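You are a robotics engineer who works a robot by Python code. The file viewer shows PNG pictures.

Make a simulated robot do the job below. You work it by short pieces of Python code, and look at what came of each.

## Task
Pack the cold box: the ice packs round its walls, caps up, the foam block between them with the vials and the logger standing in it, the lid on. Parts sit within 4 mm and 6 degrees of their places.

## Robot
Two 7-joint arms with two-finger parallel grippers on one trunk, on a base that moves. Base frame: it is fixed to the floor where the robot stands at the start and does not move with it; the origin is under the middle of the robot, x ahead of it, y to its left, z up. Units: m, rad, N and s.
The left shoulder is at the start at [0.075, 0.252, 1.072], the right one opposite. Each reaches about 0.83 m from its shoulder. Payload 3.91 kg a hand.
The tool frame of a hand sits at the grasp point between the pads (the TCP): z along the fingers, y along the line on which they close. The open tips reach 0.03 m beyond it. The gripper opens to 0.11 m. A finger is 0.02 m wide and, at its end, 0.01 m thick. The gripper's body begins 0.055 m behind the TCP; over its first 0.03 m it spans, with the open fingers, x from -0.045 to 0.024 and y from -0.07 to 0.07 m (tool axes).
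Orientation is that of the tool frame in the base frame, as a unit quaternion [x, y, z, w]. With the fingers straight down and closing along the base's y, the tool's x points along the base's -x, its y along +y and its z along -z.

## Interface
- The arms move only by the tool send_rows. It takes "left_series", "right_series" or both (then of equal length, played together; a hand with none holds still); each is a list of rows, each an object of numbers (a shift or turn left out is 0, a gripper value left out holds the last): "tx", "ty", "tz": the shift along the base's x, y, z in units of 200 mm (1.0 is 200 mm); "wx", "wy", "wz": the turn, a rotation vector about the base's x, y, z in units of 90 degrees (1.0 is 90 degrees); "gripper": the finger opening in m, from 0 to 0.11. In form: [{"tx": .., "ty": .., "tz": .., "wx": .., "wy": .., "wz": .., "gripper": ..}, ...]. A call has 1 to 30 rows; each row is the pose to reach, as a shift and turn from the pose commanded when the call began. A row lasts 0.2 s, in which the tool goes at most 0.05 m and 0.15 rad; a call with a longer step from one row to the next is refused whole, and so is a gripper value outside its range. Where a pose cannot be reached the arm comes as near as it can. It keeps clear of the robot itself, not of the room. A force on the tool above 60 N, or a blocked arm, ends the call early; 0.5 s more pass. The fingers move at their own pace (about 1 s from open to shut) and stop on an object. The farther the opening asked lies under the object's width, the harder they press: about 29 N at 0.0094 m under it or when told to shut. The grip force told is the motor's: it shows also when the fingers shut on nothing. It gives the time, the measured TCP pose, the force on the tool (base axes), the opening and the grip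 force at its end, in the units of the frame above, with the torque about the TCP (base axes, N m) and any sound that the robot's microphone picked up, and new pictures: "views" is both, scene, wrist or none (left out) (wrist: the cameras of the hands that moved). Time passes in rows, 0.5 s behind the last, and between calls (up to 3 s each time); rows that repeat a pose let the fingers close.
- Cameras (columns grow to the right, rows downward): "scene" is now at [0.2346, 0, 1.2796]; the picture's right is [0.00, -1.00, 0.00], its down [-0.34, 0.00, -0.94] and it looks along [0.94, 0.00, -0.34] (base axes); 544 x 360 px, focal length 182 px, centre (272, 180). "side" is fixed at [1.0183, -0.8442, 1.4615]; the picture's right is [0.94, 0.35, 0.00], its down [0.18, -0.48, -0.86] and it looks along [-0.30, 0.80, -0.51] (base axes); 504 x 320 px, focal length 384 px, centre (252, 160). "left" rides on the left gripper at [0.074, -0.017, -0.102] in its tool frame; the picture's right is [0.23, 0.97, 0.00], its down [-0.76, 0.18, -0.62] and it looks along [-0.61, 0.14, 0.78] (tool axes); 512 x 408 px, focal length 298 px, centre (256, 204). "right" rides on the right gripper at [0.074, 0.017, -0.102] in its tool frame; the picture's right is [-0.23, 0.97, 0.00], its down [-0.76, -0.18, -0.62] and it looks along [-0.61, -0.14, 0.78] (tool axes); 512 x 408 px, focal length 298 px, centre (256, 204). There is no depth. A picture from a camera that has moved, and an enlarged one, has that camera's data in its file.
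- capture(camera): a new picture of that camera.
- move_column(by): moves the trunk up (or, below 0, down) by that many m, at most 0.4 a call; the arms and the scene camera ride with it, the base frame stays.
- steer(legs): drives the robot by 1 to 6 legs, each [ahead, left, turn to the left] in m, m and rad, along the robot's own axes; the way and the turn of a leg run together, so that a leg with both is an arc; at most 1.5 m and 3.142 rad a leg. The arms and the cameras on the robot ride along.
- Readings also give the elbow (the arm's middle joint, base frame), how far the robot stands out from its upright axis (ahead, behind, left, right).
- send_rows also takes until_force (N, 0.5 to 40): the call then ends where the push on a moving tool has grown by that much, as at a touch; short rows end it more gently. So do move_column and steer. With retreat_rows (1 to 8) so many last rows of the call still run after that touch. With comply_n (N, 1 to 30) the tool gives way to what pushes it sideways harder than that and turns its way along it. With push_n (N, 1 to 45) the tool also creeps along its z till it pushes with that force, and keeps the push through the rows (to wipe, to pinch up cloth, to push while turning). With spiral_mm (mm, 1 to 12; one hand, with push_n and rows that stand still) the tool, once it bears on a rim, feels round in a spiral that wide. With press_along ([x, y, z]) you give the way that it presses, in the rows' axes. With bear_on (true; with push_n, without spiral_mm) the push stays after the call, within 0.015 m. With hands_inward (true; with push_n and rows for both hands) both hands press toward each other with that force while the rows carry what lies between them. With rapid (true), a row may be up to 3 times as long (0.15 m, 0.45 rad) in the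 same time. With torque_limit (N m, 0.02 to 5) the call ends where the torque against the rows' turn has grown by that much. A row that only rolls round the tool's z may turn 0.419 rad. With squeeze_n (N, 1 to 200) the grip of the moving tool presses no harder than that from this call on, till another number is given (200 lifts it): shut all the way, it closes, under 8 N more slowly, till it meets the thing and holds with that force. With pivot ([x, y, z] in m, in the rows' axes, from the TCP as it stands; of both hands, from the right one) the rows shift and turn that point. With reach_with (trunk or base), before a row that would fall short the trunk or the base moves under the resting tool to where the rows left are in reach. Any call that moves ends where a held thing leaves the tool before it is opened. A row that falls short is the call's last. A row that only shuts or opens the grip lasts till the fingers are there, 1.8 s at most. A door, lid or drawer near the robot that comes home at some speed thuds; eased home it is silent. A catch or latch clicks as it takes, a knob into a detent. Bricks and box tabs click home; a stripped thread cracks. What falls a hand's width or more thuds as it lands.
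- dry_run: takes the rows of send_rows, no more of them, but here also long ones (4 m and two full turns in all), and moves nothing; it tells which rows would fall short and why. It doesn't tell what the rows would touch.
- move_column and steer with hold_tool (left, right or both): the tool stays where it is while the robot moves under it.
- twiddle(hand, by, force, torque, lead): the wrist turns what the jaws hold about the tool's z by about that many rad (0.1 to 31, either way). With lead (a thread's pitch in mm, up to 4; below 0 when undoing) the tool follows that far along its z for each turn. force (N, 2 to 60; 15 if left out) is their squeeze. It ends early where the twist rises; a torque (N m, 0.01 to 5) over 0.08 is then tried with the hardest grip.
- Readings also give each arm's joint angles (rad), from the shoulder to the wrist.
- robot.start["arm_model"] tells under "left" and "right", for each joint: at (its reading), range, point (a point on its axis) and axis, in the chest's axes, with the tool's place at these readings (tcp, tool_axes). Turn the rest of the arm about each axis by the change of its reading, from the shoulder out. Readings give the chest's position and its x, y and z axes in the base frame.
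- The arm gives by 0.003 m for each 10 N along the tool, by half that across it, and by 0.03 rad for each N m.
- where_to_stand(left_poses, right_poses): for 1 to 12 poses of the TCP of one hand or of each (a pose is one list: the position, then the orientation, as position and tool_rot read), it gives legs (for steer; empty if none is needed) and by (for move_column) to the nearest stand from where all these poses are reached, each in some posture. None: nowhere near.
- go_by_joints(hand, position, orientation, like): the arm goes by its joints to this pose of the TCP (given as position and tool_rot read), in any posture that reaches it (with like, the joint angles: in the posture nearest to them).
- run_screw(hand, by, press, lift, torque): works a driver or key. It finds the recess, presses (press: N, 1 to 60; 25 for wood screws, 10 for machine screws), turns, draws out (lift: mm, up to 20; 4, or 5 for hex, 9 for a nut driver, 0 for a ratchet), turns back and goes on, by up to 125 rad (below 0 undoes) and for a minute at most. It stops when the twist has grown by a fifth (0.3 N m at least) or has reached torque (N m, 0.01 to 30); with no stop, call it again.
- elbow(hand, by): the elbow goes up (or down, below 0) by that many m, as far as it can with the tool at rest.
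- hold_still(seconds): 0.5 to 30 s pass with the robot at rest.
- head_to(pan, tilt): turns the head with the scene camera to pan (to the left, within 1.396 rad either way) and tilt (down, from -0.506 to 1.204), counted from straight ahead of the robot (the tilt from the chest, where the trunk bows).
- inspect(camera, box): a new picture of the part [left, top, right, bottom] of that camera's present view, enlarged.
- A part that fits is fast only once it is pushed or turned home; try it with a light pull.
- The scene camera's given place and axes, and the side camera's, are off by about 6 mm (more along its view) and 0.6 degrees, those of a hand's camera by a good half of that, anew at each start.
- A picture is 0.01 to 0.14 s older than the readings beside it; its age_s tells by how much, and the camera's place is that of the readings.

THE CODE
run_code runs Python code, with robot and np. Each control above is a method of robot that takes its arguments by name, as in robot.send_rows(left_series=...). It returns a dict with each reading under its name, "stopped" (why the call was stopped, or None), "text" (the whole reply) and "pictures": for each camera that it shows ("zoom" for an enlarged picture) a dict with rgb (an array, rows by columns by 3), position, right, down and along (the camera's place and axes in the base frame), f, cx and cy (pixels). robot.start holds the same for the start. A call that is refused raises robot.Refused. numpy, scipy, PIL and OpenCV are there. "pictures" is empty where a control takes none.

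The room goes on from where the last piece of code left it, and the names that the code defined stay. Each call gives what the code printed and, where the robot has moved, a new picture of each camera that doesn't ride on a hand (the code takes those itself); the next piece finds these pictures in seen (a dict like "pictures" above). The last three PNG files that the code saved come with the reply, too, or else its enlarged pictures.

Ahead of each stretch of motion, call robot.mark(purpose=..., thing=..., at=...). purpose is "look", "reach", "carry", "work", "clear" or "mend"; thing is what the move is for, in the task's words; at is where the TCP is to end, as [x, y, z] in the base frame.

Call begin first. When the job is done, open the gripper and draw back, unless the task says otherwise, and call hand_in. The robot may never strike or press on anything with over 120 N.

Request:
begin()

```text
The code runs in /workdir/runs/start0.
time: 0.0
left_position: [0.4111, 0.2286, 1.1918]
left_tool_rot: [-0.001, 1.0, -0.001, 0.0]
left_force: [-0.8, 0.2, -0.5]
left_wrist_torque: [0.02, -0.01, 0.02]
left_opening: 0.11
left_finger_force: 0.0
left_joint angles: [2.8, 0.775, -1.475, 1.745, 2.194, -2.011, 1.14]
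left_elbow: [0.2714, 0.4653, 1.2351]
right_position: [0.3574, -0.0691, 1.2334]
right_tool_rot: [0.001, 1.0, 0.0, -0.002]
right_force: [0.3, 0.7, -0.5]
right_wrist_torque: [-0.02, -0.01, 0.01]
right_opening: 0.1101
right_finger_force: 0.1
right_joint angles: [2.773, 0.346, -1.246, 1.611, -0.864, 2.011, -1.604]
right_elbow: [0.3282, -0.3398, 1.2772]
trunk travel left (down, up): [-0.335, 0.179]
robot x, y, heading: [0.0017, -0.0032, -0.0]
stands out: [0.46, 0.31, 0.533, 0.409]
chest position: [0.0584, -0.0002, 1.0824]
chest axes: [[0.8511, 0.0, -0.5249], [0.0, 1.0, 0.0], [0.5249, 0.0, 0.8511]]
head pan, tilt: [0.0, 0.351]
at 0 s; pictures: scene, side
```

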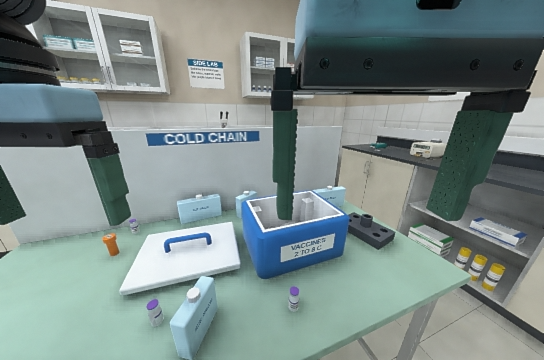

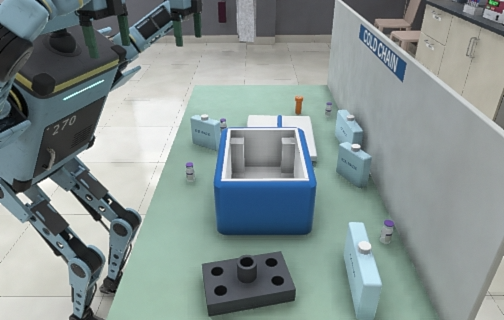

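```python
from PIL import Image
import json
print(robot.start.keys())
for k,v in robot.start.items():
    if k not in ('pictures','text'): print(k, v)
for c,p in robot.start['pictures'].items():
    print(c, {k:(v if k!='rgb' else v.shape) for k,v in p.items()})
def save(p,name,scale=1):
    im=Image.fromarray(np.asarray(p['rgb']).astype(np.uint8))
    if scale!=1: im=im.resize((int(im.width*scale),int(im.height*scale)),Image.LANCZOS)
    im.save(name)
r=robot.inspect(camera='side',box=[170,80,420,320])
print(r['text'])
z=r['pictures']['zoom']; print({k:(v if k!='rgb' else v.shape) for k,v in z.items()})
save(z,'a.png')
r=robot.capture(camera='left');save(r['pictures']['left'],'b.png',2)
r=robot.capture(camera='right');save(r['pictures']['right'],'c.png',2)
```

```text
dict_keys(['stopped', 'text', 'time', 'left_position', 'left_tool_rot', 'left_force', 'left_wrist_torque', 'left_opening', 'left_finger_force', 'left_joint angles', 'left_elbow', 'right_position', 'right_tool_rot', 'right_force', 'right_wrist_torque', 'right_opening', 'right_finger_force', 'right_joint angles', 'right_elbow', 'trunk travel left (down, up)', 'robot x, y, heading', 'stands out', 'chest position', 'chest axes', 'head pan, tilt', 'pictures', 'arm_model'])
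stopped None
time 0.0
left_position [0.4111, 0.2286, 1.1918]
left_tool_rot [-0.001, 1.0, -0.001, 0.0]
left_force [-0.8, 0.2, -0.5]
left_wrist_torque [0.02, -0.01, 0.02]
left_opening 0.11
left_finger_force 0.0
left_joint angles [2.8, 0.775, -1.475, 1.745, 2.194, -2.011, 1.14]
left_elbow [0.2714, 0.4653, 1.2351]
right_position [0.3574, -0.0691, 1.2334]
right_tool_rot [0.001, 1.0, 0.0, -0.002]
right_force [0.3, 0.7, -0.5]
right_wrist_torque [-0.02, -0.01, 0.01]
right_opening 0.1101
right_finger_force 0.1
right_joint angles [2.773, 0.346, -1.246, 1.611, -0.864, 2.011, -1.604]
right_elbow [0.3282, -0.3398, 1.2772]
trunk travel left (down, up) [-0.335, 0.179]
robot x, y, heading [0.0017, -0.0032, -0.0]
stands out [0.46, 0.31, 0.533, 0.409]
chest position [0.0584, -0.0002, 1.0824]
chest axes [[0.8511, 0.0, -0.5249], [0.0, 1.0, 0.0], [0.5249, 0.0, 0.8511]]
head pan, tilt [0.0, 0.351]
arm_model {'left': {'at': [2.79881, 0.77528, -1.47393, 1.74498, 2.1944, -2.0101, 1.13987], 'range': [[-1.15192, 2.96706], [-0.40143, 2.56563], [-2.56563, 2.56563], [0.03491, 2.51327], [-2.86234, 2.86234], [-2.00713, 2.00713], [-3.00197, 3.00197]], 'point': [[0.02, 0.182, 0.0], [0.02, 0.252, 0.0], [0.044, 0.3219, 0.0672], [0.1042, 0.4636, 0.2445], [0.1218, 0.3998, 0.3232], [0.1425, 0.2282, 0.4405], [0.1714, 0.2282, 0.3937]], 'axis': [[0.0, -1.0, 0.0], [-0.9418, 0.0, 0.3361], [-0.2401, -0.6999, -0.6727], [0.9602, -0.0691, -0.2708], [-0.0993, 0.8214, -0.5616], [-0.7728, -0.4192, -0.4765], [-0.5251, 0.0007, 0.851]], 'slides': [False, False, False, False, False, False, False], 'tcp': [0.2423, 0.2281, 0.2788], 'tool_axes': [[-0.851, -0.0016, -0.5251], [-0.001, 1.0, -0.0014], [0.5251, -0.0007, -0.851]]}, 'right': {'at': [2.77368, 0.3454, -1.24564, 1.61111, -0.86341, 2.00992, -1.60308], 'range': [[-1.15192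, 2.96706], [-0.40143, 2.56563], [-2.56563, 2.56563], [0.03491, 2.51327], [-2.86234, 2.86234], [-2.00713, 2.00713], [-3.00197, 3.00197]], 'point': [[0.02, -0.182, 0.0], [0.02, -0.252, 0.0], [0.0538, -0.2858, 0.0877], [0.1272, -0.3379, 0.3046], [0.1178, -0.2581, 0.3686], [0.0768, -0.0691, 0.4477], [0.1057, -0.0691, 0.4009]], 'axis': [[0.0, -1.0, 0.0], [0.9331, 0.0, -0.3597], [0.3385, -0.3386, 0.878], [-0.9231, -0.3005, 0.24], [-0.1961, 0.9046, 0.3786], [-0.8513, 0.0346, -0.5235], [0.5239, 0.0, -0.8518]], 'slides': [False, False, False, False, False, False, False], 'tcp': [0.1764, -0.0691, 0.2859], 'tool_axes': [[-0.8518, 0.0023, -0.5239], [0.0019, 1.0, 0.0012], [0.5239, 0.0, -0.8518]]}}
scene {'position': array([0.2346, 0.    , 1.2796]), 'right': array([ 0., -1.,  0.]), 'down': array([-0.3429,  0.    , -0.9394]), 'along': array([ 0.9394,  0.    , -0.3429]), 'f': 182.3, 'cx': 272.0, 'cy': 180.0, 'age_s': 0.105, 'rgb': (360, 544, 3)}
right {'position': array([ 0.2843, -0.0514,  1.3346]), 'right': array([0.2291, 0.9734, 0.0017]), 'down': array([ 0.7617, -0.1804,  0.6223]), 'along': array([ 0.6061, -0.1413, -0.7827]), 'f': 297.9, 'cx': 256.0, 'cy': 204.0, 'age_s': 0.093, 'rgb': (408, 512, 3)}
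left {'position': array([0.3377, 0.2113, 1.2945]), 'right': array([-2.277e-01,  9.738e-01,  4.000e-04]), 'down': array([0.7614, 0.1777, 0.6234]), 'along': array([ 0.607 ,  0.1423, -0.7818]), 'f': 297.9, 'cx': 256.0, 'cy': 204.0, 'age_s': 0.109, 'rgb': (408, 512, 3)}
side {'position': array([ 1.0183, -0.8442,  1.4615]), 'right': array([0.9364, 0.3509, 0.    ]), 'down': array([ 0.1805, -0.4819, -0.8574]), 'along': array([-0.3008,  0.8029, -0.5146]), 'f': 383.7, 'cx': 252.0, 'cy': 160.0, 'age_s': 0.107, 'rgb': (320, 504, 3)}
1.33 times; it has an f, cx and cy of its own
{'position': array([ 1.0183, -0.8442,  1.4615]), 'right': array([0.9364, 0.3509, 0.    ]), 'down': array([ 0.1805, -0.4819, -0.8574]), 'along': array([-0.3008,  0.8029, -0.5146]), 'f': 511.5, 'cx': 194.7, 'cy': 106.7, 'age_s': 0.107, 'rgb': (320, 504, 3)}
at 0 s; pictures: a.png, b.png, c.png
```

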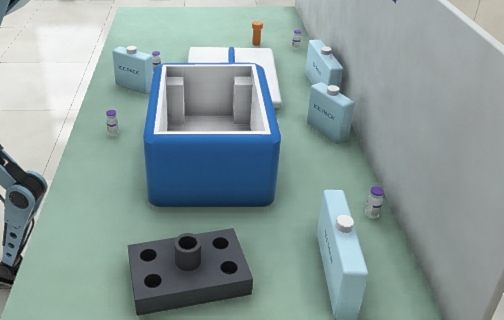

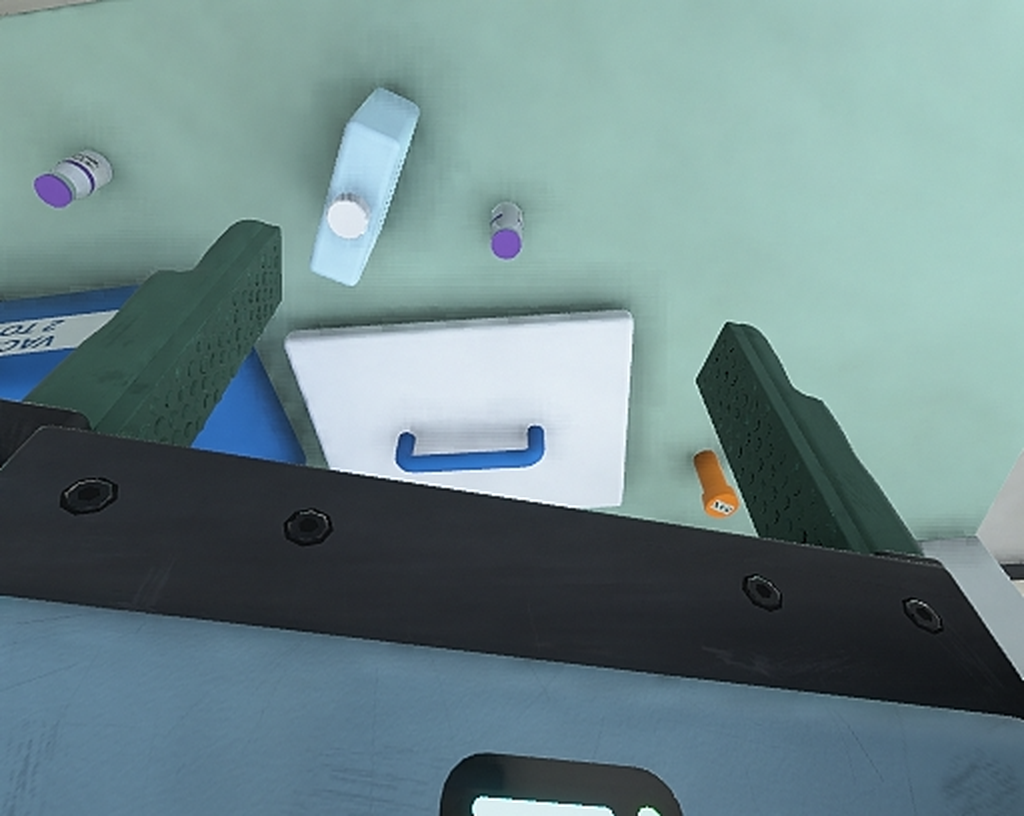

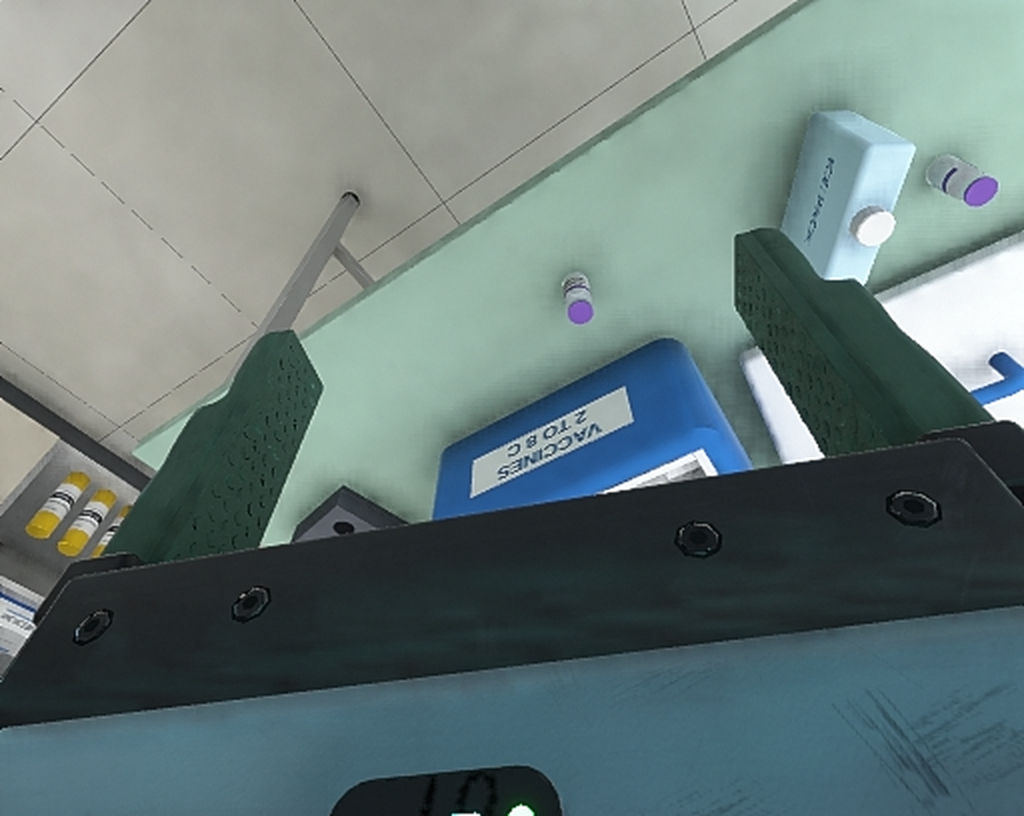

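```python
P={}
for c,p in robot.start['pictures'].items(): P['s_'+c]=p
def zoom(cam,box,name,scale=2):
    r=robot.inspect(camera=cam,box=[int(b) for b in box]); z=r['pictures']['zoom']; P[name]=z; save(z,name+'.png',scale)
    print(name,z['rgb'].shape,'f',z['f'],z['cx'],z['cy']); return z
zoom('side',[195,115,335,204],'sd_box')
zoom('side',[185,240,311,320],'sd_foam')
zoom('scene',[228,180,378,280],'sc_box')
```

```text
sd_box (320, 504, 3) f 1379.4 205.3 161.8
sd_foam (320, 504, 3) f 1534.6 268.0 -320.0
sc_box (360, 544, 3) f 656.3 160.4 0.0
at 0 s; pictures: sd_box.png, sd_foam.png, sc_box.png
```

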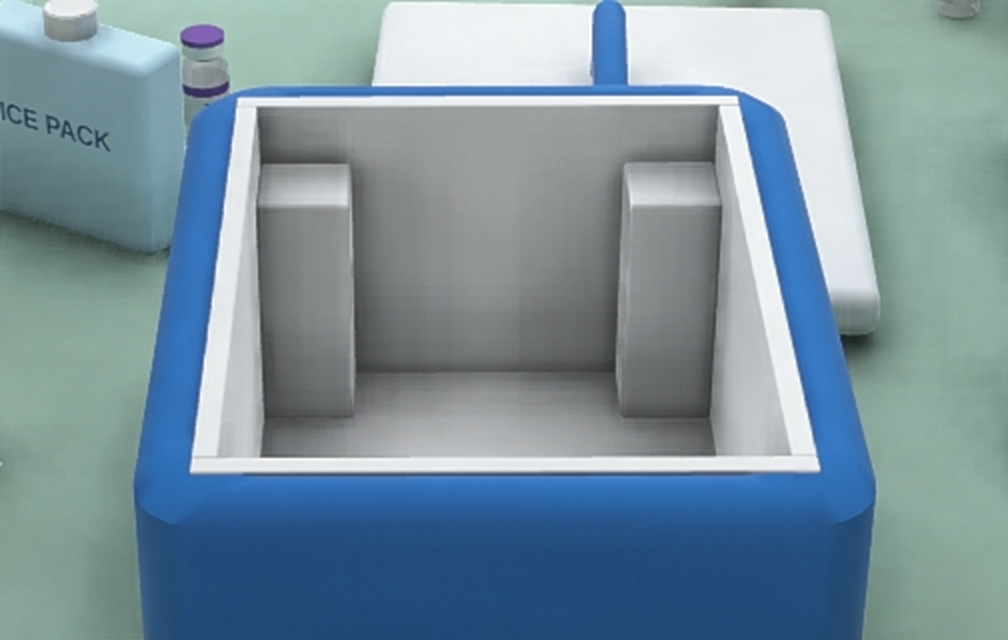

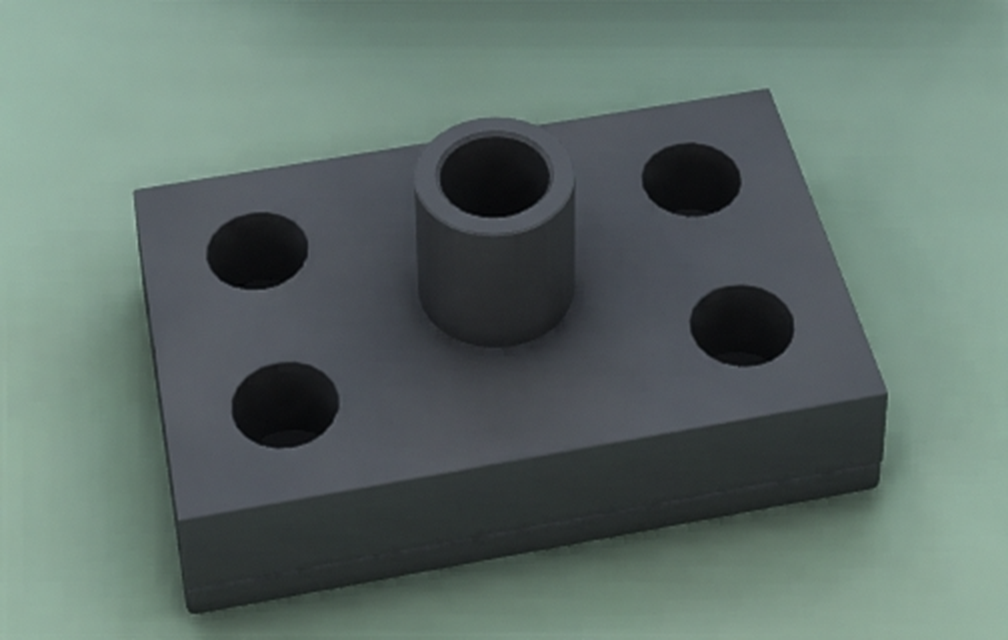

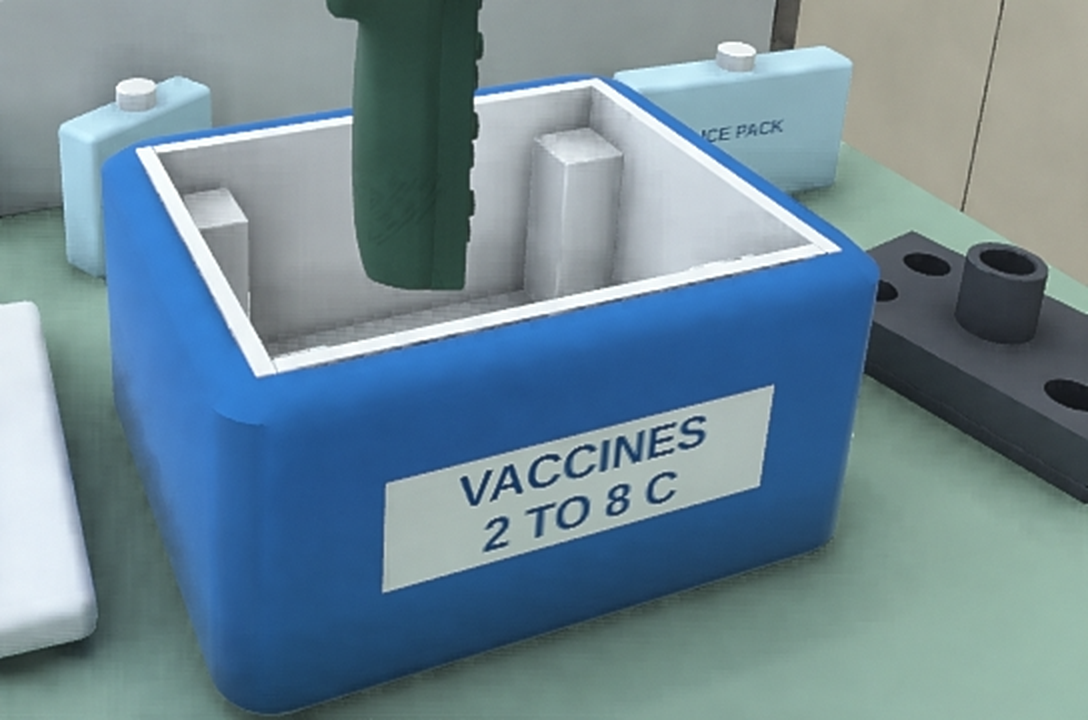

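```python
zoom('side',[290,90,416,190],'sd_far')
zoom('side',[300,205,460,320],'sd_near')
zoom('side',[160,100,300,189],'sd_left')
```

```text
sd_far (320, 504, 3) f 1227.7 -71.2 224.0
sd_near (320, 504, 3) f 1067.6 -104.2 -125.2
sd_left (320, 504, 3) f 1379.4 331.1 215.7
at 0 s; pictures: sd_far.png, sd_near.png, sd_left.png
```

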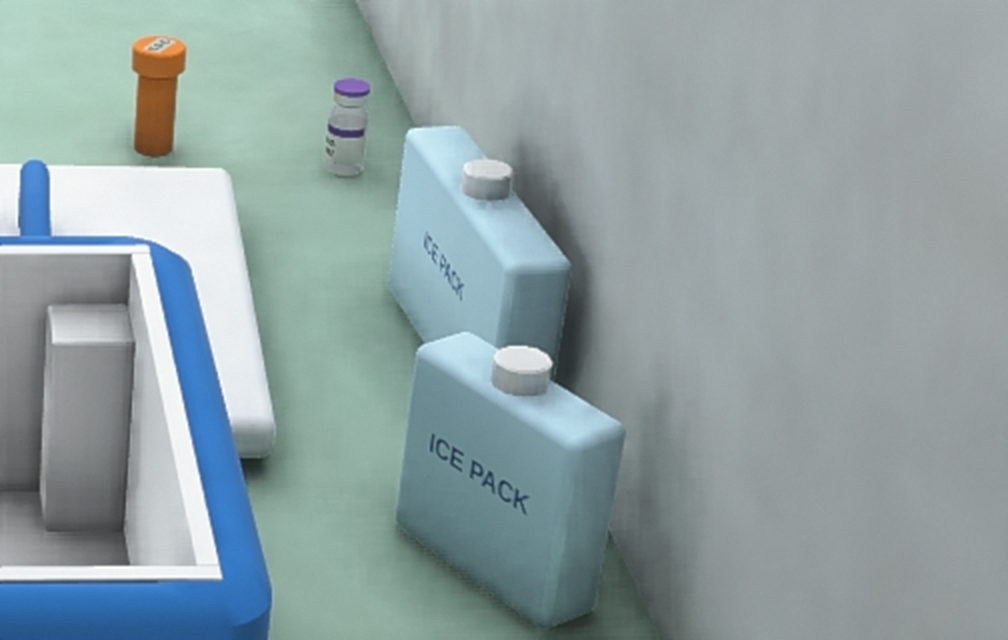

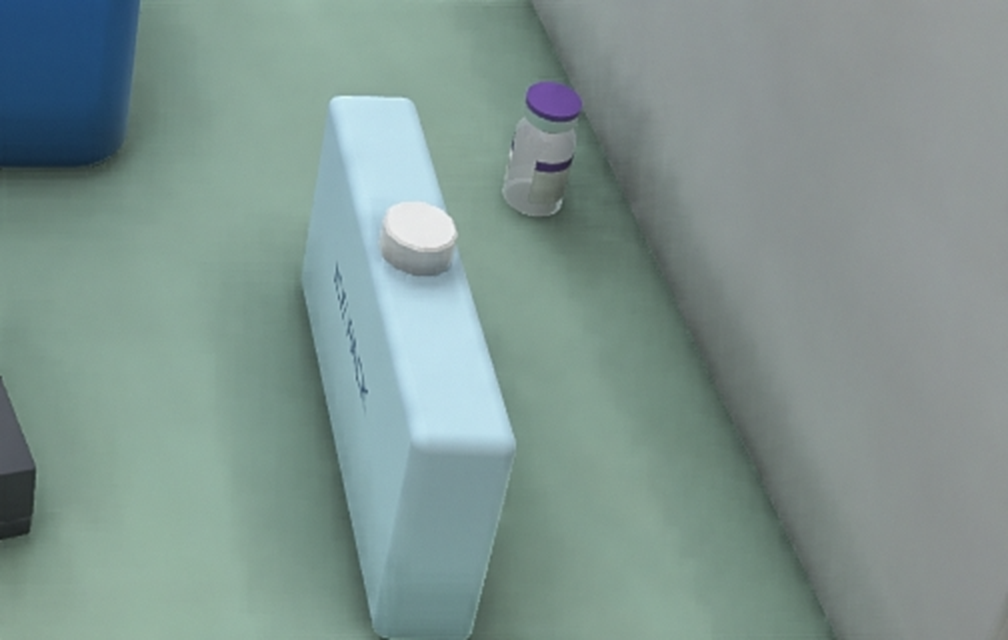

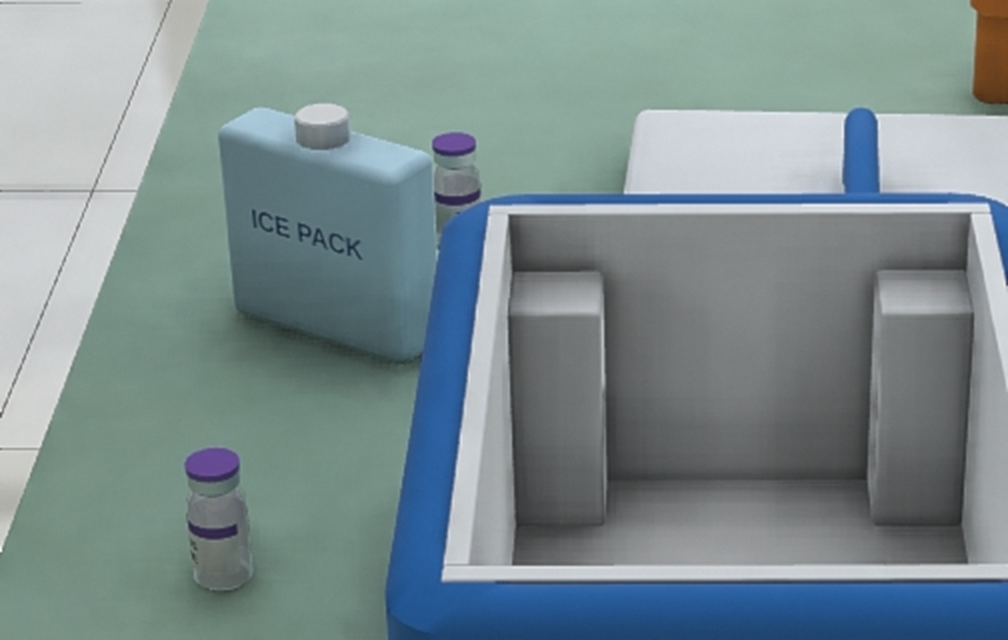

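```python
zoom('scene',[90,185,255,295],'sc_lid')
zoom('scene',[120,255,320,360],'sc_front')
zoom('scene',[300,175,420,255],'sc_foam')
```

```text
sc_lid (360, 544, 3) f 596.6 597.6 -16.4
sc_front (360, 544, 3) f 495.9 413.4 -129.6
sc_foam (360, 544, 3) f 820.4 -124.0 22.5
at 0 s; pictures: sc_lid.png, sc_front.png, sc_foam.png
```

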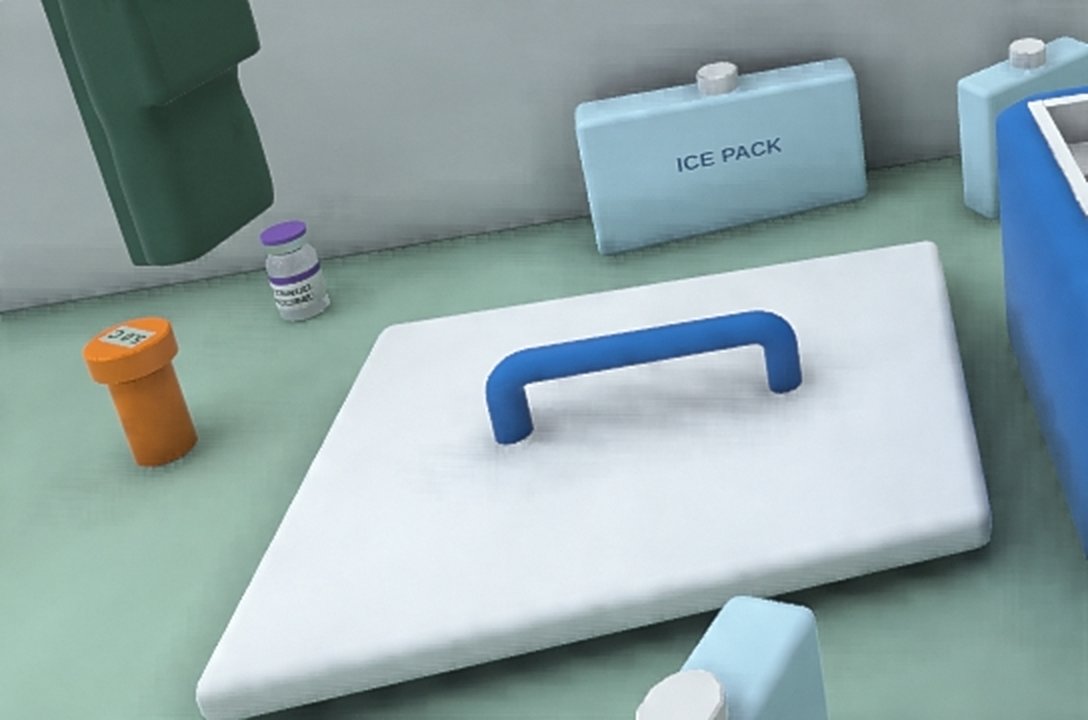

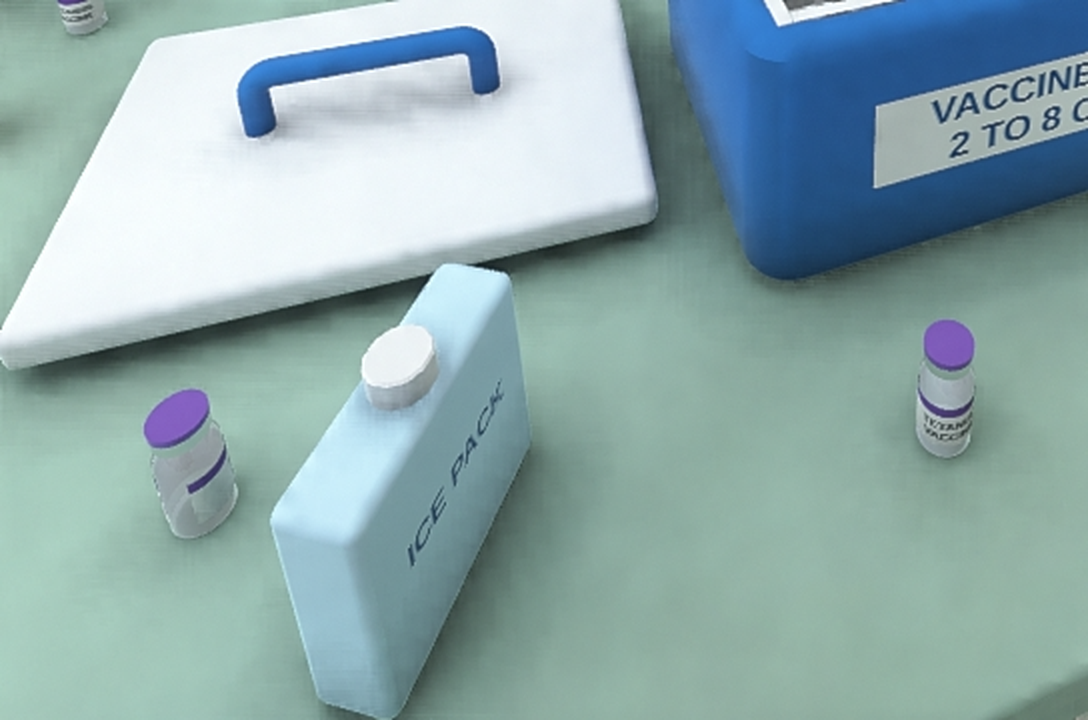

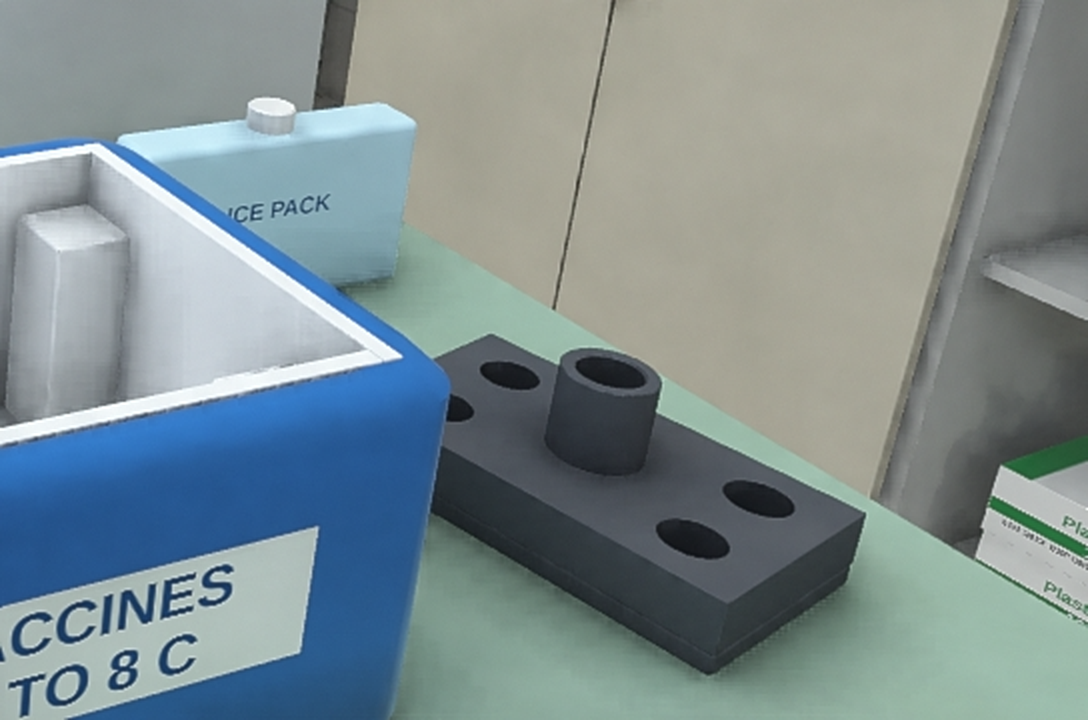

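```python
zoom('left',[0,20,200,180],'l_a')
zoom('left',[130,80,390,287],'l_b')
zoom('right',[260,30,512,231],'r_a')
```

```text
l_a (408, 512, 3) f 759.6 652.8 469.2
l_b (408, 512, 3) f 586.6 248.1 244.4
r_a (408, 512, 3) f 604.7 -7.6 353.2
at 0 s; pictures: l_a.png, l_b.png, r_a.png
```

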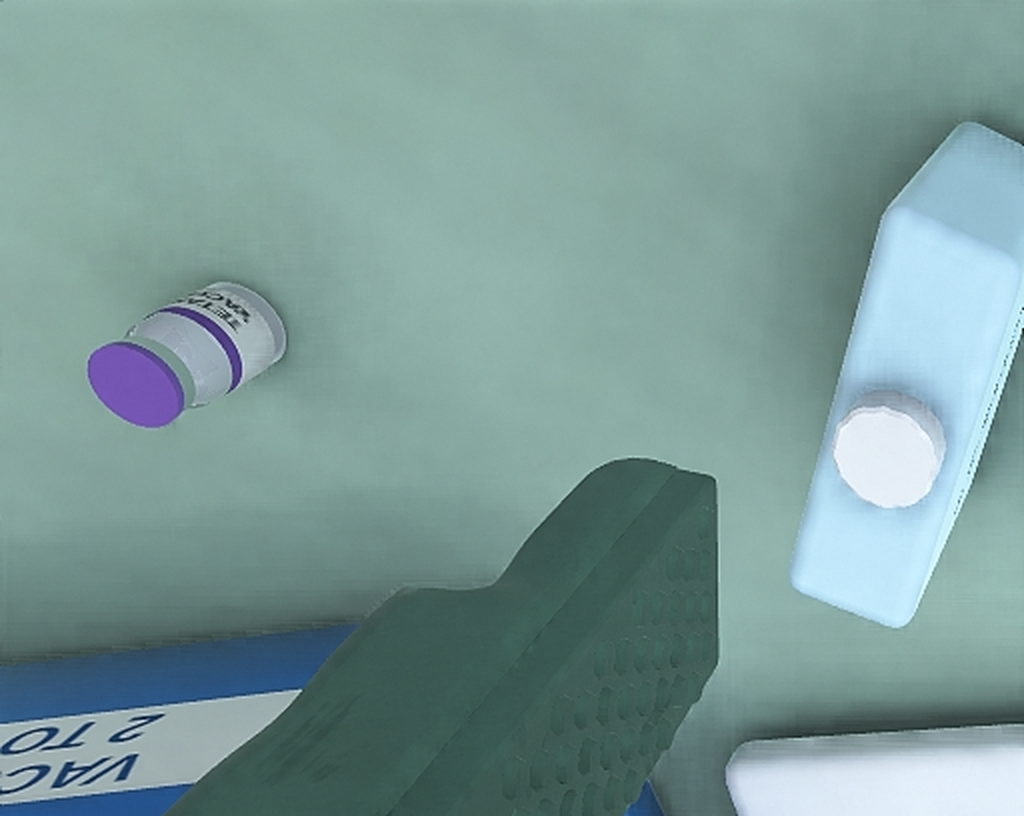

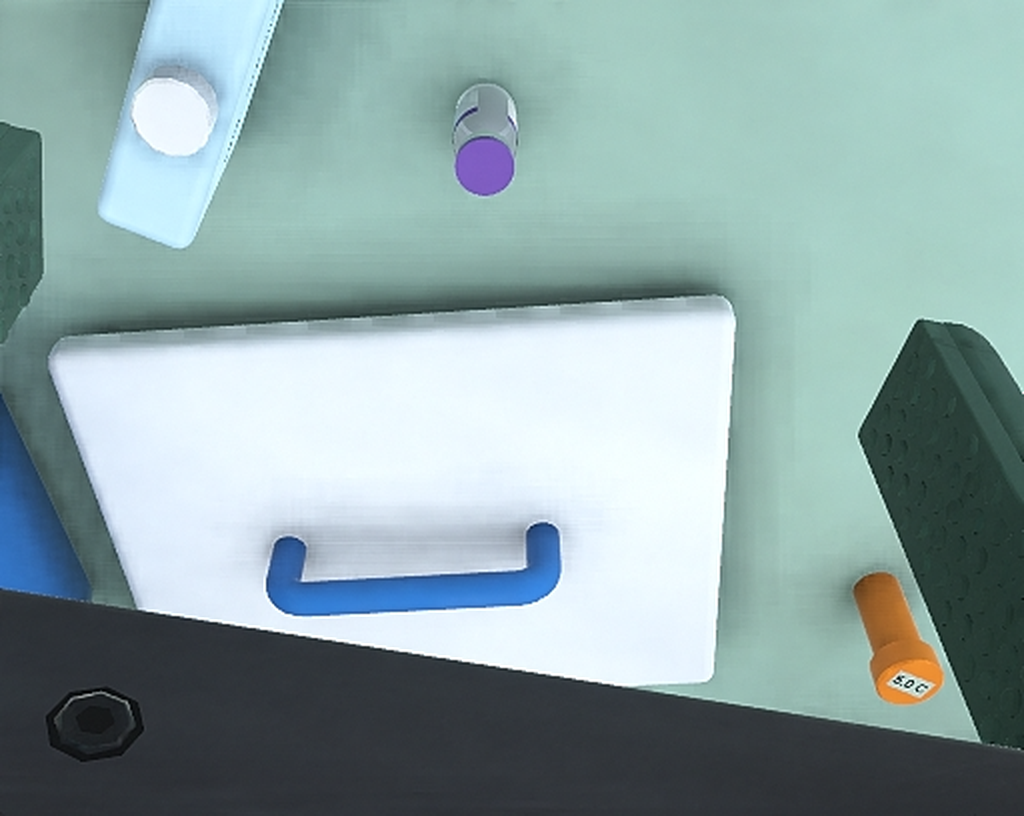

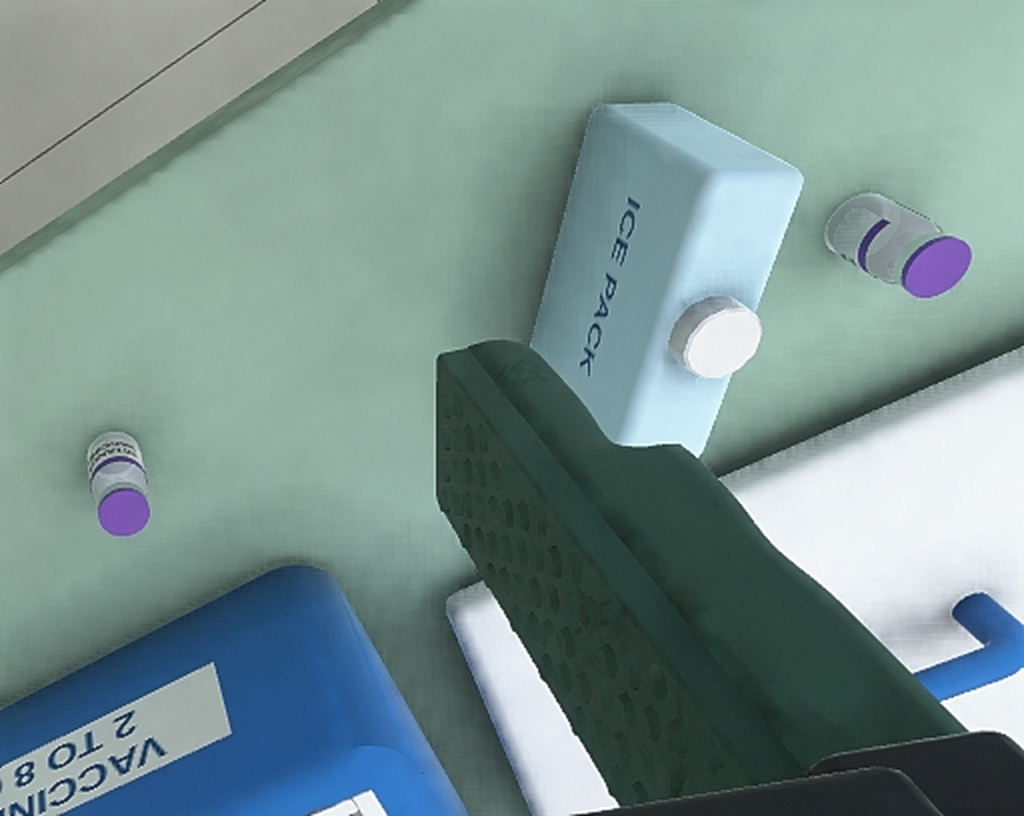

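```python
from scipy.spatial.transform import Rotation as Rot
from scipy.optimize import least_squares
CAM={}
for n in P:
    CAM[n]={'sd':'side','sc':'scene','l_':'left','r_':'right'}.get(n[:2]) or n[2:]
ERR={c:np.zeros(6) for c in ['side','scene','left','right']}
def cam(n,E=None):
    E=ERR if E is None else E
    p=P[n]; e=E[CAM[n]]
    R=np.array([p['right'],p['down'],p['along']],float).T
    U,_,Vt=np.linalg.svd(R); R=U@Vt
    return np.array(p['position'],float)+R@e[:3], R@Rot.from_rotvec(e[3:]).as_matrix(), p['f'],p['cx'],p['cy']
def proj(n,X,E=None,s=2):
    o,R,f,cx,cy=cam(n,E); q=(np.atleast_2d(X)-o)@R
    return np.squeeze(np.c_[cx+f*q[:,0]/q[:,2],cy+f*q[:,1]/q[:,2]]*s)
def ray(n,uv,s=2):
    o,R,f,cx,cy=cam(n); d=R@np.array([(uv[0]/s-cx)/f,(uv[1]/s-cy)/f,1]); return o,d/np.linalg.norm(d)
def onz(n,uv,z,s=2):
    o,d=ray(n,uv,s); return o+d*(z-o[2])/d[2]
def tri(obs):
    A=np.zeros((3,3));b=np.zeros(3)
    for n,uv in obs:
        o,d=ray(n,uv); M=np.eye(3)-np.outer(d,d); A+=M;b+=M@o
    return np.linalg.solve(A,b)
OBS={
'V1':[('sd_left',(212,462)),('sc_front',(949,343)),('l_a',(134,385)),('r_a',(124,513))],
'V2':[('sd_left',(454,143)),('sc_front',(176,416)),('l_b',(485,167)),('r_a',(937,267))],
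'A':[('sd_left',(321,113)),('sc_front',(399,357)),('l_a',(886,457)),('r_a',(722,342))],
'LG':[('sd_far',(159,45)),('sc_lid',(128,340)),('l_b',(909,682))],
'V3':[('sd_far',(352,86)),('sc_lid',(283,232))],
'B':[('sd_far',(487,169)),('sc_lid',(717,70))],
'C':[('sd_far',(523,359)),('sc_box',(136,87))],
'D':[('sd_near',(420,226)),('sc_foam',(271,105))],
'bFL':[('sd_box',(237,98)),('sc_box',(257,377)),('r_a',(372,790))],
'bBL':[('sd_box',(738,97)),('sc_box',(136,149))],
'bBR':[('sd_box',(820,471)),('sc_box',(597,79))],
'bFR':[('sd_box',(190,472)),('sc_box',(841,250))],
'f1':[('sd_foam',(134,190)),('sc_foam',(727,603))],
'f2':[('sd_foam',(179,520)),('sc_foam',(865,514))],
'f3':[('sd_foam',(888,392)),('sc_foam',(491,334))],
'h1':[('sd_foam',(257,250)),('sc_foam',(692,538))],
'h2':[('sd_foam',(285,405)),('sc_foam',(759,498))],
'h3':[('sd_foam',(742,325)),('sc_foam',(509,375))],
'tube':[('sd_foam',(495,176)),('sc_foam',(610,372))],
'lTL':[('sc_box',(386,483)),('r_a',(231,735))],
'lBL':[('sc_box',(383,592)),('r_a',(214,662))],
'lTR':[('sc_box',(774,385)),('s_right',(470,497))],
'lBR':[('sc_box',(761,487)),('s_right',(473,459))],
}
SIG={'side':np.r_[.004,.004,.007,[np.radians(.4)]*3],'scene':np.r_[.004,.004,.007,[np.radians(.4)]*3],'left':np.r_[.002,.002,.0035,[np.radians(.25)]*3],'right':np.r_[.002,.002,.0035,[np.radians(.25)]*3]}
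def ba(OBS,extra=None,verbose=True):
    cs=list(ERR); ks=list(OBS)
    x0=np.r_[np.concatenate([ERR[c] for c in cs]),np.concatenate([tri(OBS[k]) for k in ks])]
    def un(x):
        return {c:x[6*i:6*i+6] for i,c in enumerate(cs)},{k:x[24+3*i:27+3*i] for i,k in enumerate(ks)}
    def res(x):
        E,X=un(x); r=[E[c]/SIG[c] for c in cs]
        C={n:cam(n,E) for n in set(n for k in ks for n,_ in OBS[k])}
        for k in ks:
            for n,uv in OBS[k]:
                o,R,f,cx,cy=C[n]; q=(X[k]-o)@R
                r.append((2*np.array([cx+f*q[0]/q[2],cy+f*q[1]/q[2]])-uv)/1.5)
        if extra: r.append(np.array(extra(X,E)))
        return np.concatenate(r)
    s=least_squares(res,x0,x_scale=0.001,loss='soft_l1',f_scale=2); E,X=un(s.x)
    for c in cs: ERR[c]=E[c].copy()
    if verbose:
        for c in cs: print(c,np.round(E[c][:3]*1000,1),np.round(np.degrees(E[c][3:]),2))
        for k in ks: print(k,np.round(X[k],4),[np.round(np.linalg.norm(proj(n,X[k])-uv),1) for n,uv in OBS[k]])
    return X
def ex(X,E):
    r=[]
    for g in (['V1','V2','V3'],['A','B','C','D'],['bFL','bBL','bBR','bFR'],['f1','f2','f3','h1','h2','h3'],['lTL','lTR'],['lBL','lBR']):
        z=np.array([X[k][2] for k in g]); r+=list((z-z.mean())/0.0004)
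    return r
np.set_printoptions(suppress=True,precision=4,linewidth=160,legacy='1.25')
X=ba(OBS,ex)
for a,b in [('bFL','bBL'),('bFR','bBR'),('bFR','bFL'),('bBR','bBL'),('f2','f1'),('f2','f3'),('h2','h1'),('h2','h3')]:
    d=X[b]-X[a]; print(a,b,np.linalg.norm(d),np.degrees(np.arctan2(d[1],d[0])))
```

```text
side [0.9 1.  3.6] [-0.01 -0.02  0.27]
scene [-0.8  4.5  2.7] [ 0.09  0.18 -0.28]
left [ 0.   0.5 -1.6] [-0.13  0.07  0.01]
right [-0.4  0.4 -1.6] [-0.02 -0.01  0.02]
V1 [ 0.5361 -0.0521  0.9004] [0.4, 0.5, 0.2, 0.2]
V2 [0.5044 0.2471 0.9002] [1.3, 1.4, 0.6, 0.2]
A [0.4873 0.1479 0.9544] [1.0, 1.1, 0.5, 0.6]
LG [0.7057 0.5021 0.9142] [0.8, 0.6, 0.1]
V3 [0.8195 0.5139 0.9003] [0.3, 0.2]
B [0.9208 0.2997 0.9545] [0.3, 0.8]
C [0.9624 0.1098 0.9544] [0.4, 0.7]
D [ 1.0282 -0.2727  0.9544] [0.4, 0.5]
bFL [0.6246 0.0213 0.9917] [1.0, 0.5, 1.2]
bBL [0.8035 0.0871 0.9916] [0.4, 0.3]
bBR [ 0.8911 -0.1517  0.9916] [0.1, 0.3]
bFR [ 0.7127 -0.2176  0.9917] [0.1, 0.1]
f1 [ 0.7271 -0.357   0.8816] [0.2, 0.3]
f2 [ 0.7815 -0.4424  0.8814] [0.4, 0.9]
f3 [ 0.9215 -0.3531  0.8815] [0.7, 1.5]
h1 [ 0.7647 -0.3644  0.8817] [0.3, 0.6]
h2 [ 0.7908 -0.4053  0.8816] [0.2, 0.5]
h3 [ 0.8837 -0.3456  0.8815] [0.0, 0.1]
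tube [ 0.8243 -0.3552  0.9192] [0.2, 0.3]
lTL [ 0.6232 -0.0252  0.9475] [0.2, 0.2]
lBL [ 0.6194 -0.0249  0.901 ] [0.4, 0.4]
lTR [ 0.6814 -0.1851  0.9475] [0.4, 1.1]
lBR [ 0.6764 -0.1837  0.901 ] [0.4, 0.9]
bFL bBL 0.19057667299379233 20.18737440409022
bFR bBR 0.19017632888256078 20.2759580082141
bFR bFL 0.2546406992864919 110.24449783399355
bBR bBL 0.25434658682442823 110.1543336615305
f2 f1 0.10126077422026727 122.50086363951867
f2 f3 0.16603986762136372 32.5292792077866
h2 h1 0.04847927648583249 122.52630241073491
h2 h3 0.11044321359775945 32.720959845844014
at 0 s; pictures: none, as the robot has not moved
```

```python
BC=np.mean([X[k] for k in ['bFL','bBL','bBR','bFR']],0); TH=np.radians(20.2)
def Rz(a): return Rot.from_rotvec([0,0,a]).as_matrix()
def toB(p): 
    q=Rz(-TH)@(np.array(p)-np.r_[BC[:2],0]); return q
def frB(q): return Rz(TH)@np.array(q,float)+np.r_[BC[:2],0]
def onplane(n,uv,axis,val):
    o,d=ray(n,uv); o=toB(o); d=Rz(-TH)@d; return o+d*(val-o[axis])/d[axis]
print(BC)
for k in X: print(k,toB(X[k]))
print('inner rim')
for uv in [(258,106),(719,106),(792,455),(217,457)]: print(toB(onz('sd_box',uv,BC[2])))
zoom('side',[220,120,304,173],'sd_in')
zoom('scene',[275,185,365,245],'sc_in')
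zoom('scene',[228,182,318,242],'sc_in2')
```

```text
[ 0.758  -0.0652  0.9916]
V1 [-0.2037  0.0889  0.9004]
V2 [-0.1301  0.3806  0.9002]
A [-0.1805  0.2934  0.9544]
LG [0.1468 0.5504 0.9142]
V3 [0.2577 0.5222 0.9003]
B [0.2788 0.2862 0.9545]
C [0.2523 0.0936 0.9544]
D [ 0.182  -0.288   0.9544]
bFL [-0.0953  0.1273  0.9917]
bBL [0.0953 0.1272 0.9916]
bBR [ 0.0951 -0.1271  0.9916]
bFR [-0.0951 -0.1274  0.9917]
f1 [-0.1297 -0.2632  0.8816]
f2 [-0.1081 -0.3621  0.8814]
f3 [ 0.0541 -0.3267  0.8815]
h1 [-0.097  -0.2832  0.8817]
h2 [-0.0867 -0.3305  0.8816]
h3 [ 0.0212 -0.3066  0.8815]
tube [-0.0379 -0.2951  0.9192]
lTL [-0.1126  0.0841  0.9475]
lBL [-0.1161  0.0857  0.901 ]
lTR [-0.1132 -0.0861  0.9475]
lBR [-0.1175 -0.083   0.901 ]
inner rim
[-0.0872  0.12    0.9916]
[0.0873 0.1191 0.9916]
[ 0.0876 -0.1185  0.9916]
[-0.0874 -0.1191  0.9916]
sd_in (320, 504, 3) f 2301.9 192.0 241.0
sc_in (360, 544, 3) f 1093.8 -16.0 -30.0
sc_in2 (360, 544, 3) f 1093.8 266.0 -12.0
at 0 s; pictures: sd_in.png, sc_in.png, sc_in2.png
```

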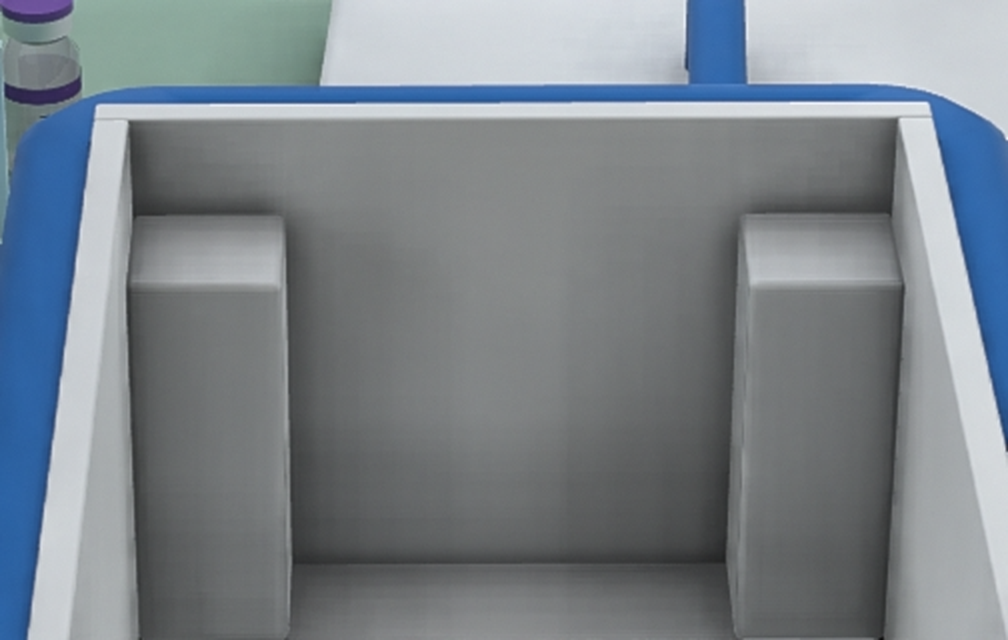

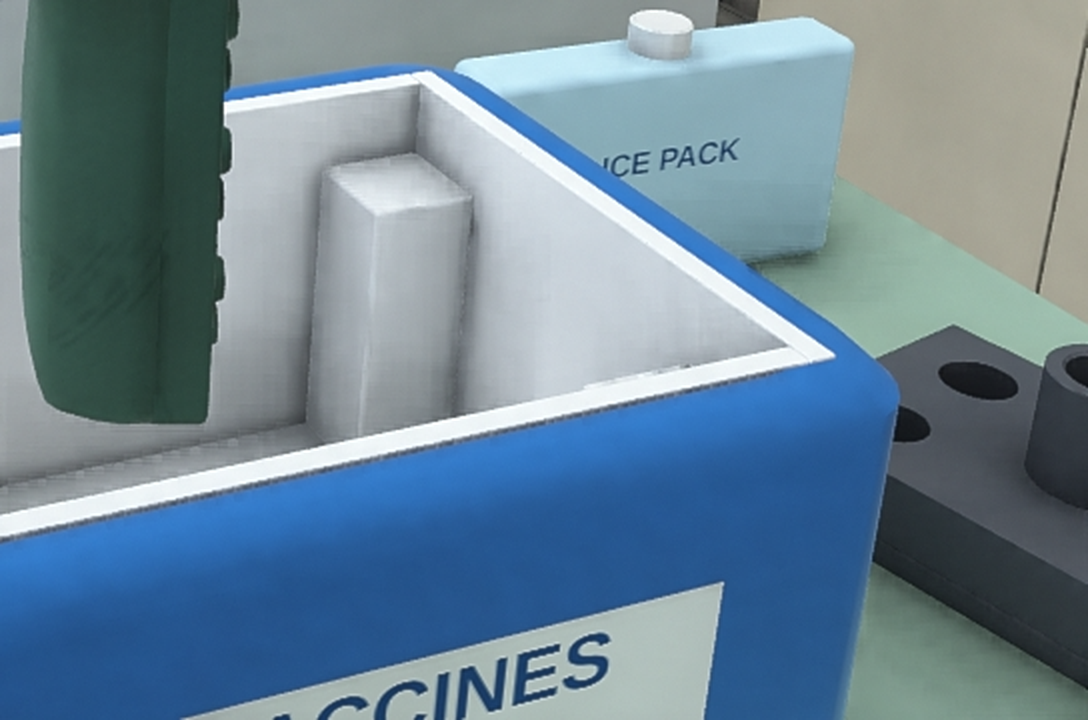

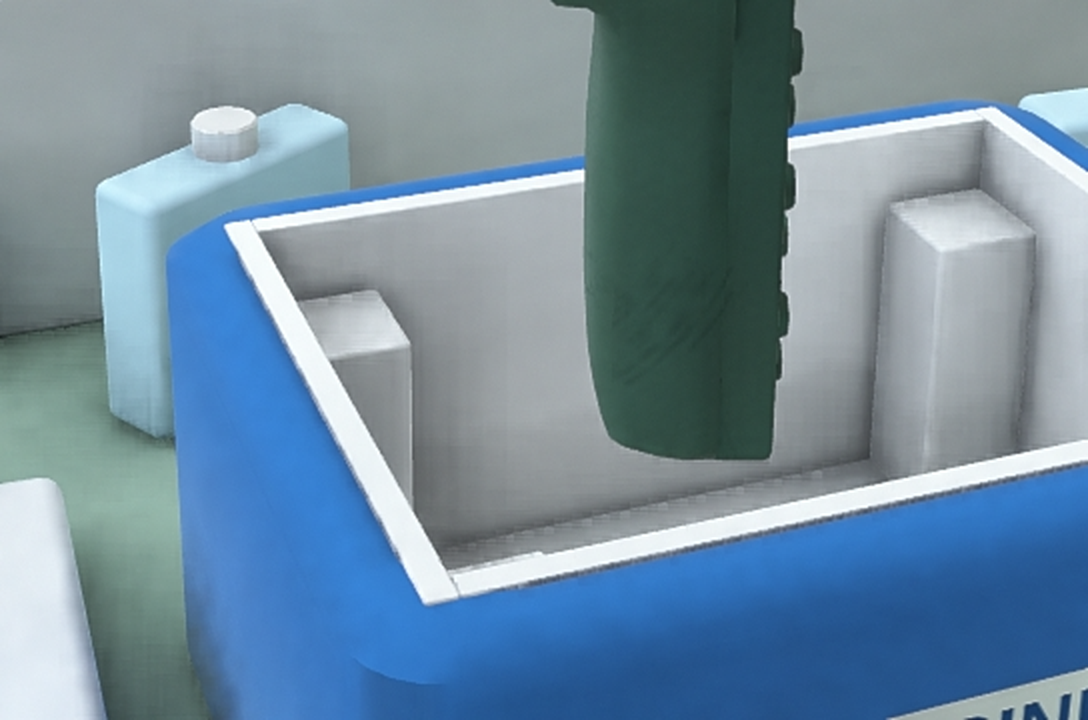

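```python
print('inner',[toB(onz('sd_in',uv,BC[2])) for uv in [(128,121),(898,118)]])
print('post top at wall',[onplane('sd_in',uv,1,0.1193) for uv in [(135,216),(285,216),(742,213),(891,213)]])
print('floor',[onplane('sd_in',uv,1,0.1193) for uv in [(295,563),(725,562)]], onplane('sc_in',(305,422),0,0.0873))
zp=onplane('sd_in',(285,216),1,0.1193)[2]
print('post front',[toB(onz('sd_in',uv,zp)) for uv in [(130,287),(284,287),(748,287),(902,287)]])
print('post BR',[toB(onz('sc_in',uv,zp)) for uv in [(326,168),(376,213),(473,198),(415,152)]])
# table height from foam corner bottom
def vert(n,uv,xy):
    o,d=ray(n,uv); t=np.dot(np.array(xy)-o[:2],d[:2])/np.dot(d[:2],d[:2]); return o+t*d
print(vert('sd_foam',(190,615),X['f2'][:2]),vert('sd_foam',(879,487),X['f3'][:2]),vert('sc_foam',(712,676),X['f1'][:2]))
print('foam seam',vert('sd_foam',(187,594),X['f2'][:2]),vert('sd_foam',(881,461),X['f3'][:2]))
zf=0.8815
print('hole dia',[np.linalg.norm(onz('sd_foam',a,zf)-onz('sd_foam',b,zf)) for a,b in [((207,252),(308,248)),((232,406),(339,403)),((690,325),(794,325)),((642,180),(741,179))]])
print('tube',[np.linalg.norm(onz('sd_foam',a,.9192)-onz('sd_foam',b,.9192)) for a,b in [((415,177),(576,176)),((440,176),(550,176)),((435,176),(555,176))]])
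print('h4',onz('sd_foam',(691,179),zf),'f4',onz('sd_foam',(769,88),zf))
def width(n,a,b,Xp):
    o,R,f,cx,cy=cam(n); dist=np.linalg.norm(Xp-o); return 2*dist*np.sin(np.arccos(ray(n,a)[1]@ray(n,b)[1])/2)
print('vial cap',width('l_b',(456,167),(514,167),X['V2']),'body',width('l_b',(453,125),(519,125),X['V2']-[0,0,.022]))
print('logger head',width('sd_far',(133,58),(185,58),X['LG']-[0,0,.005]),'body',width('sd_far',(137,110),(176,110),X['LG']-[0,0,.04]))
print('cap',width('l_b',(131,116),(216,116),X['A']))
zoom('side',[275,85,359,138],'sd_lg')
zoom('side',[150,145,234,198],'sd_v1')
zoom('scene',[85,205,175,265],'sc_lg')
```

```text
Traceback (most recent call last):
  File "code8", line 2, in <module>
    print('inner',[toB(onz('sd_in',uv,BC[2])) for uv in [(128,121),(898,118)]])
                       ~~~^^^^^^^^^^^^^^^^^^
  File "code6", line 20, in onz
    o,d=ray(n,uv,s); return o+d*(z-o[2])/d[2]
        ~~~^^^^^^^^
  File "code6", line 18, in ray
    o,R,f,cx,cy=cam(n); d=R@np.array([(uv[0]/s-cx)/f,(uv[1]/s-cy)/f,1]); return o,d/np.linalg.norm(d)
                ~~~^^^
  File "code6", line 10, in cam
    p=P[n]; e=E[CAM[n]]
                ~~~^^^
KeyError: 'sd_in'
at 0 s; pictures: none, as the robot has not moved
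```

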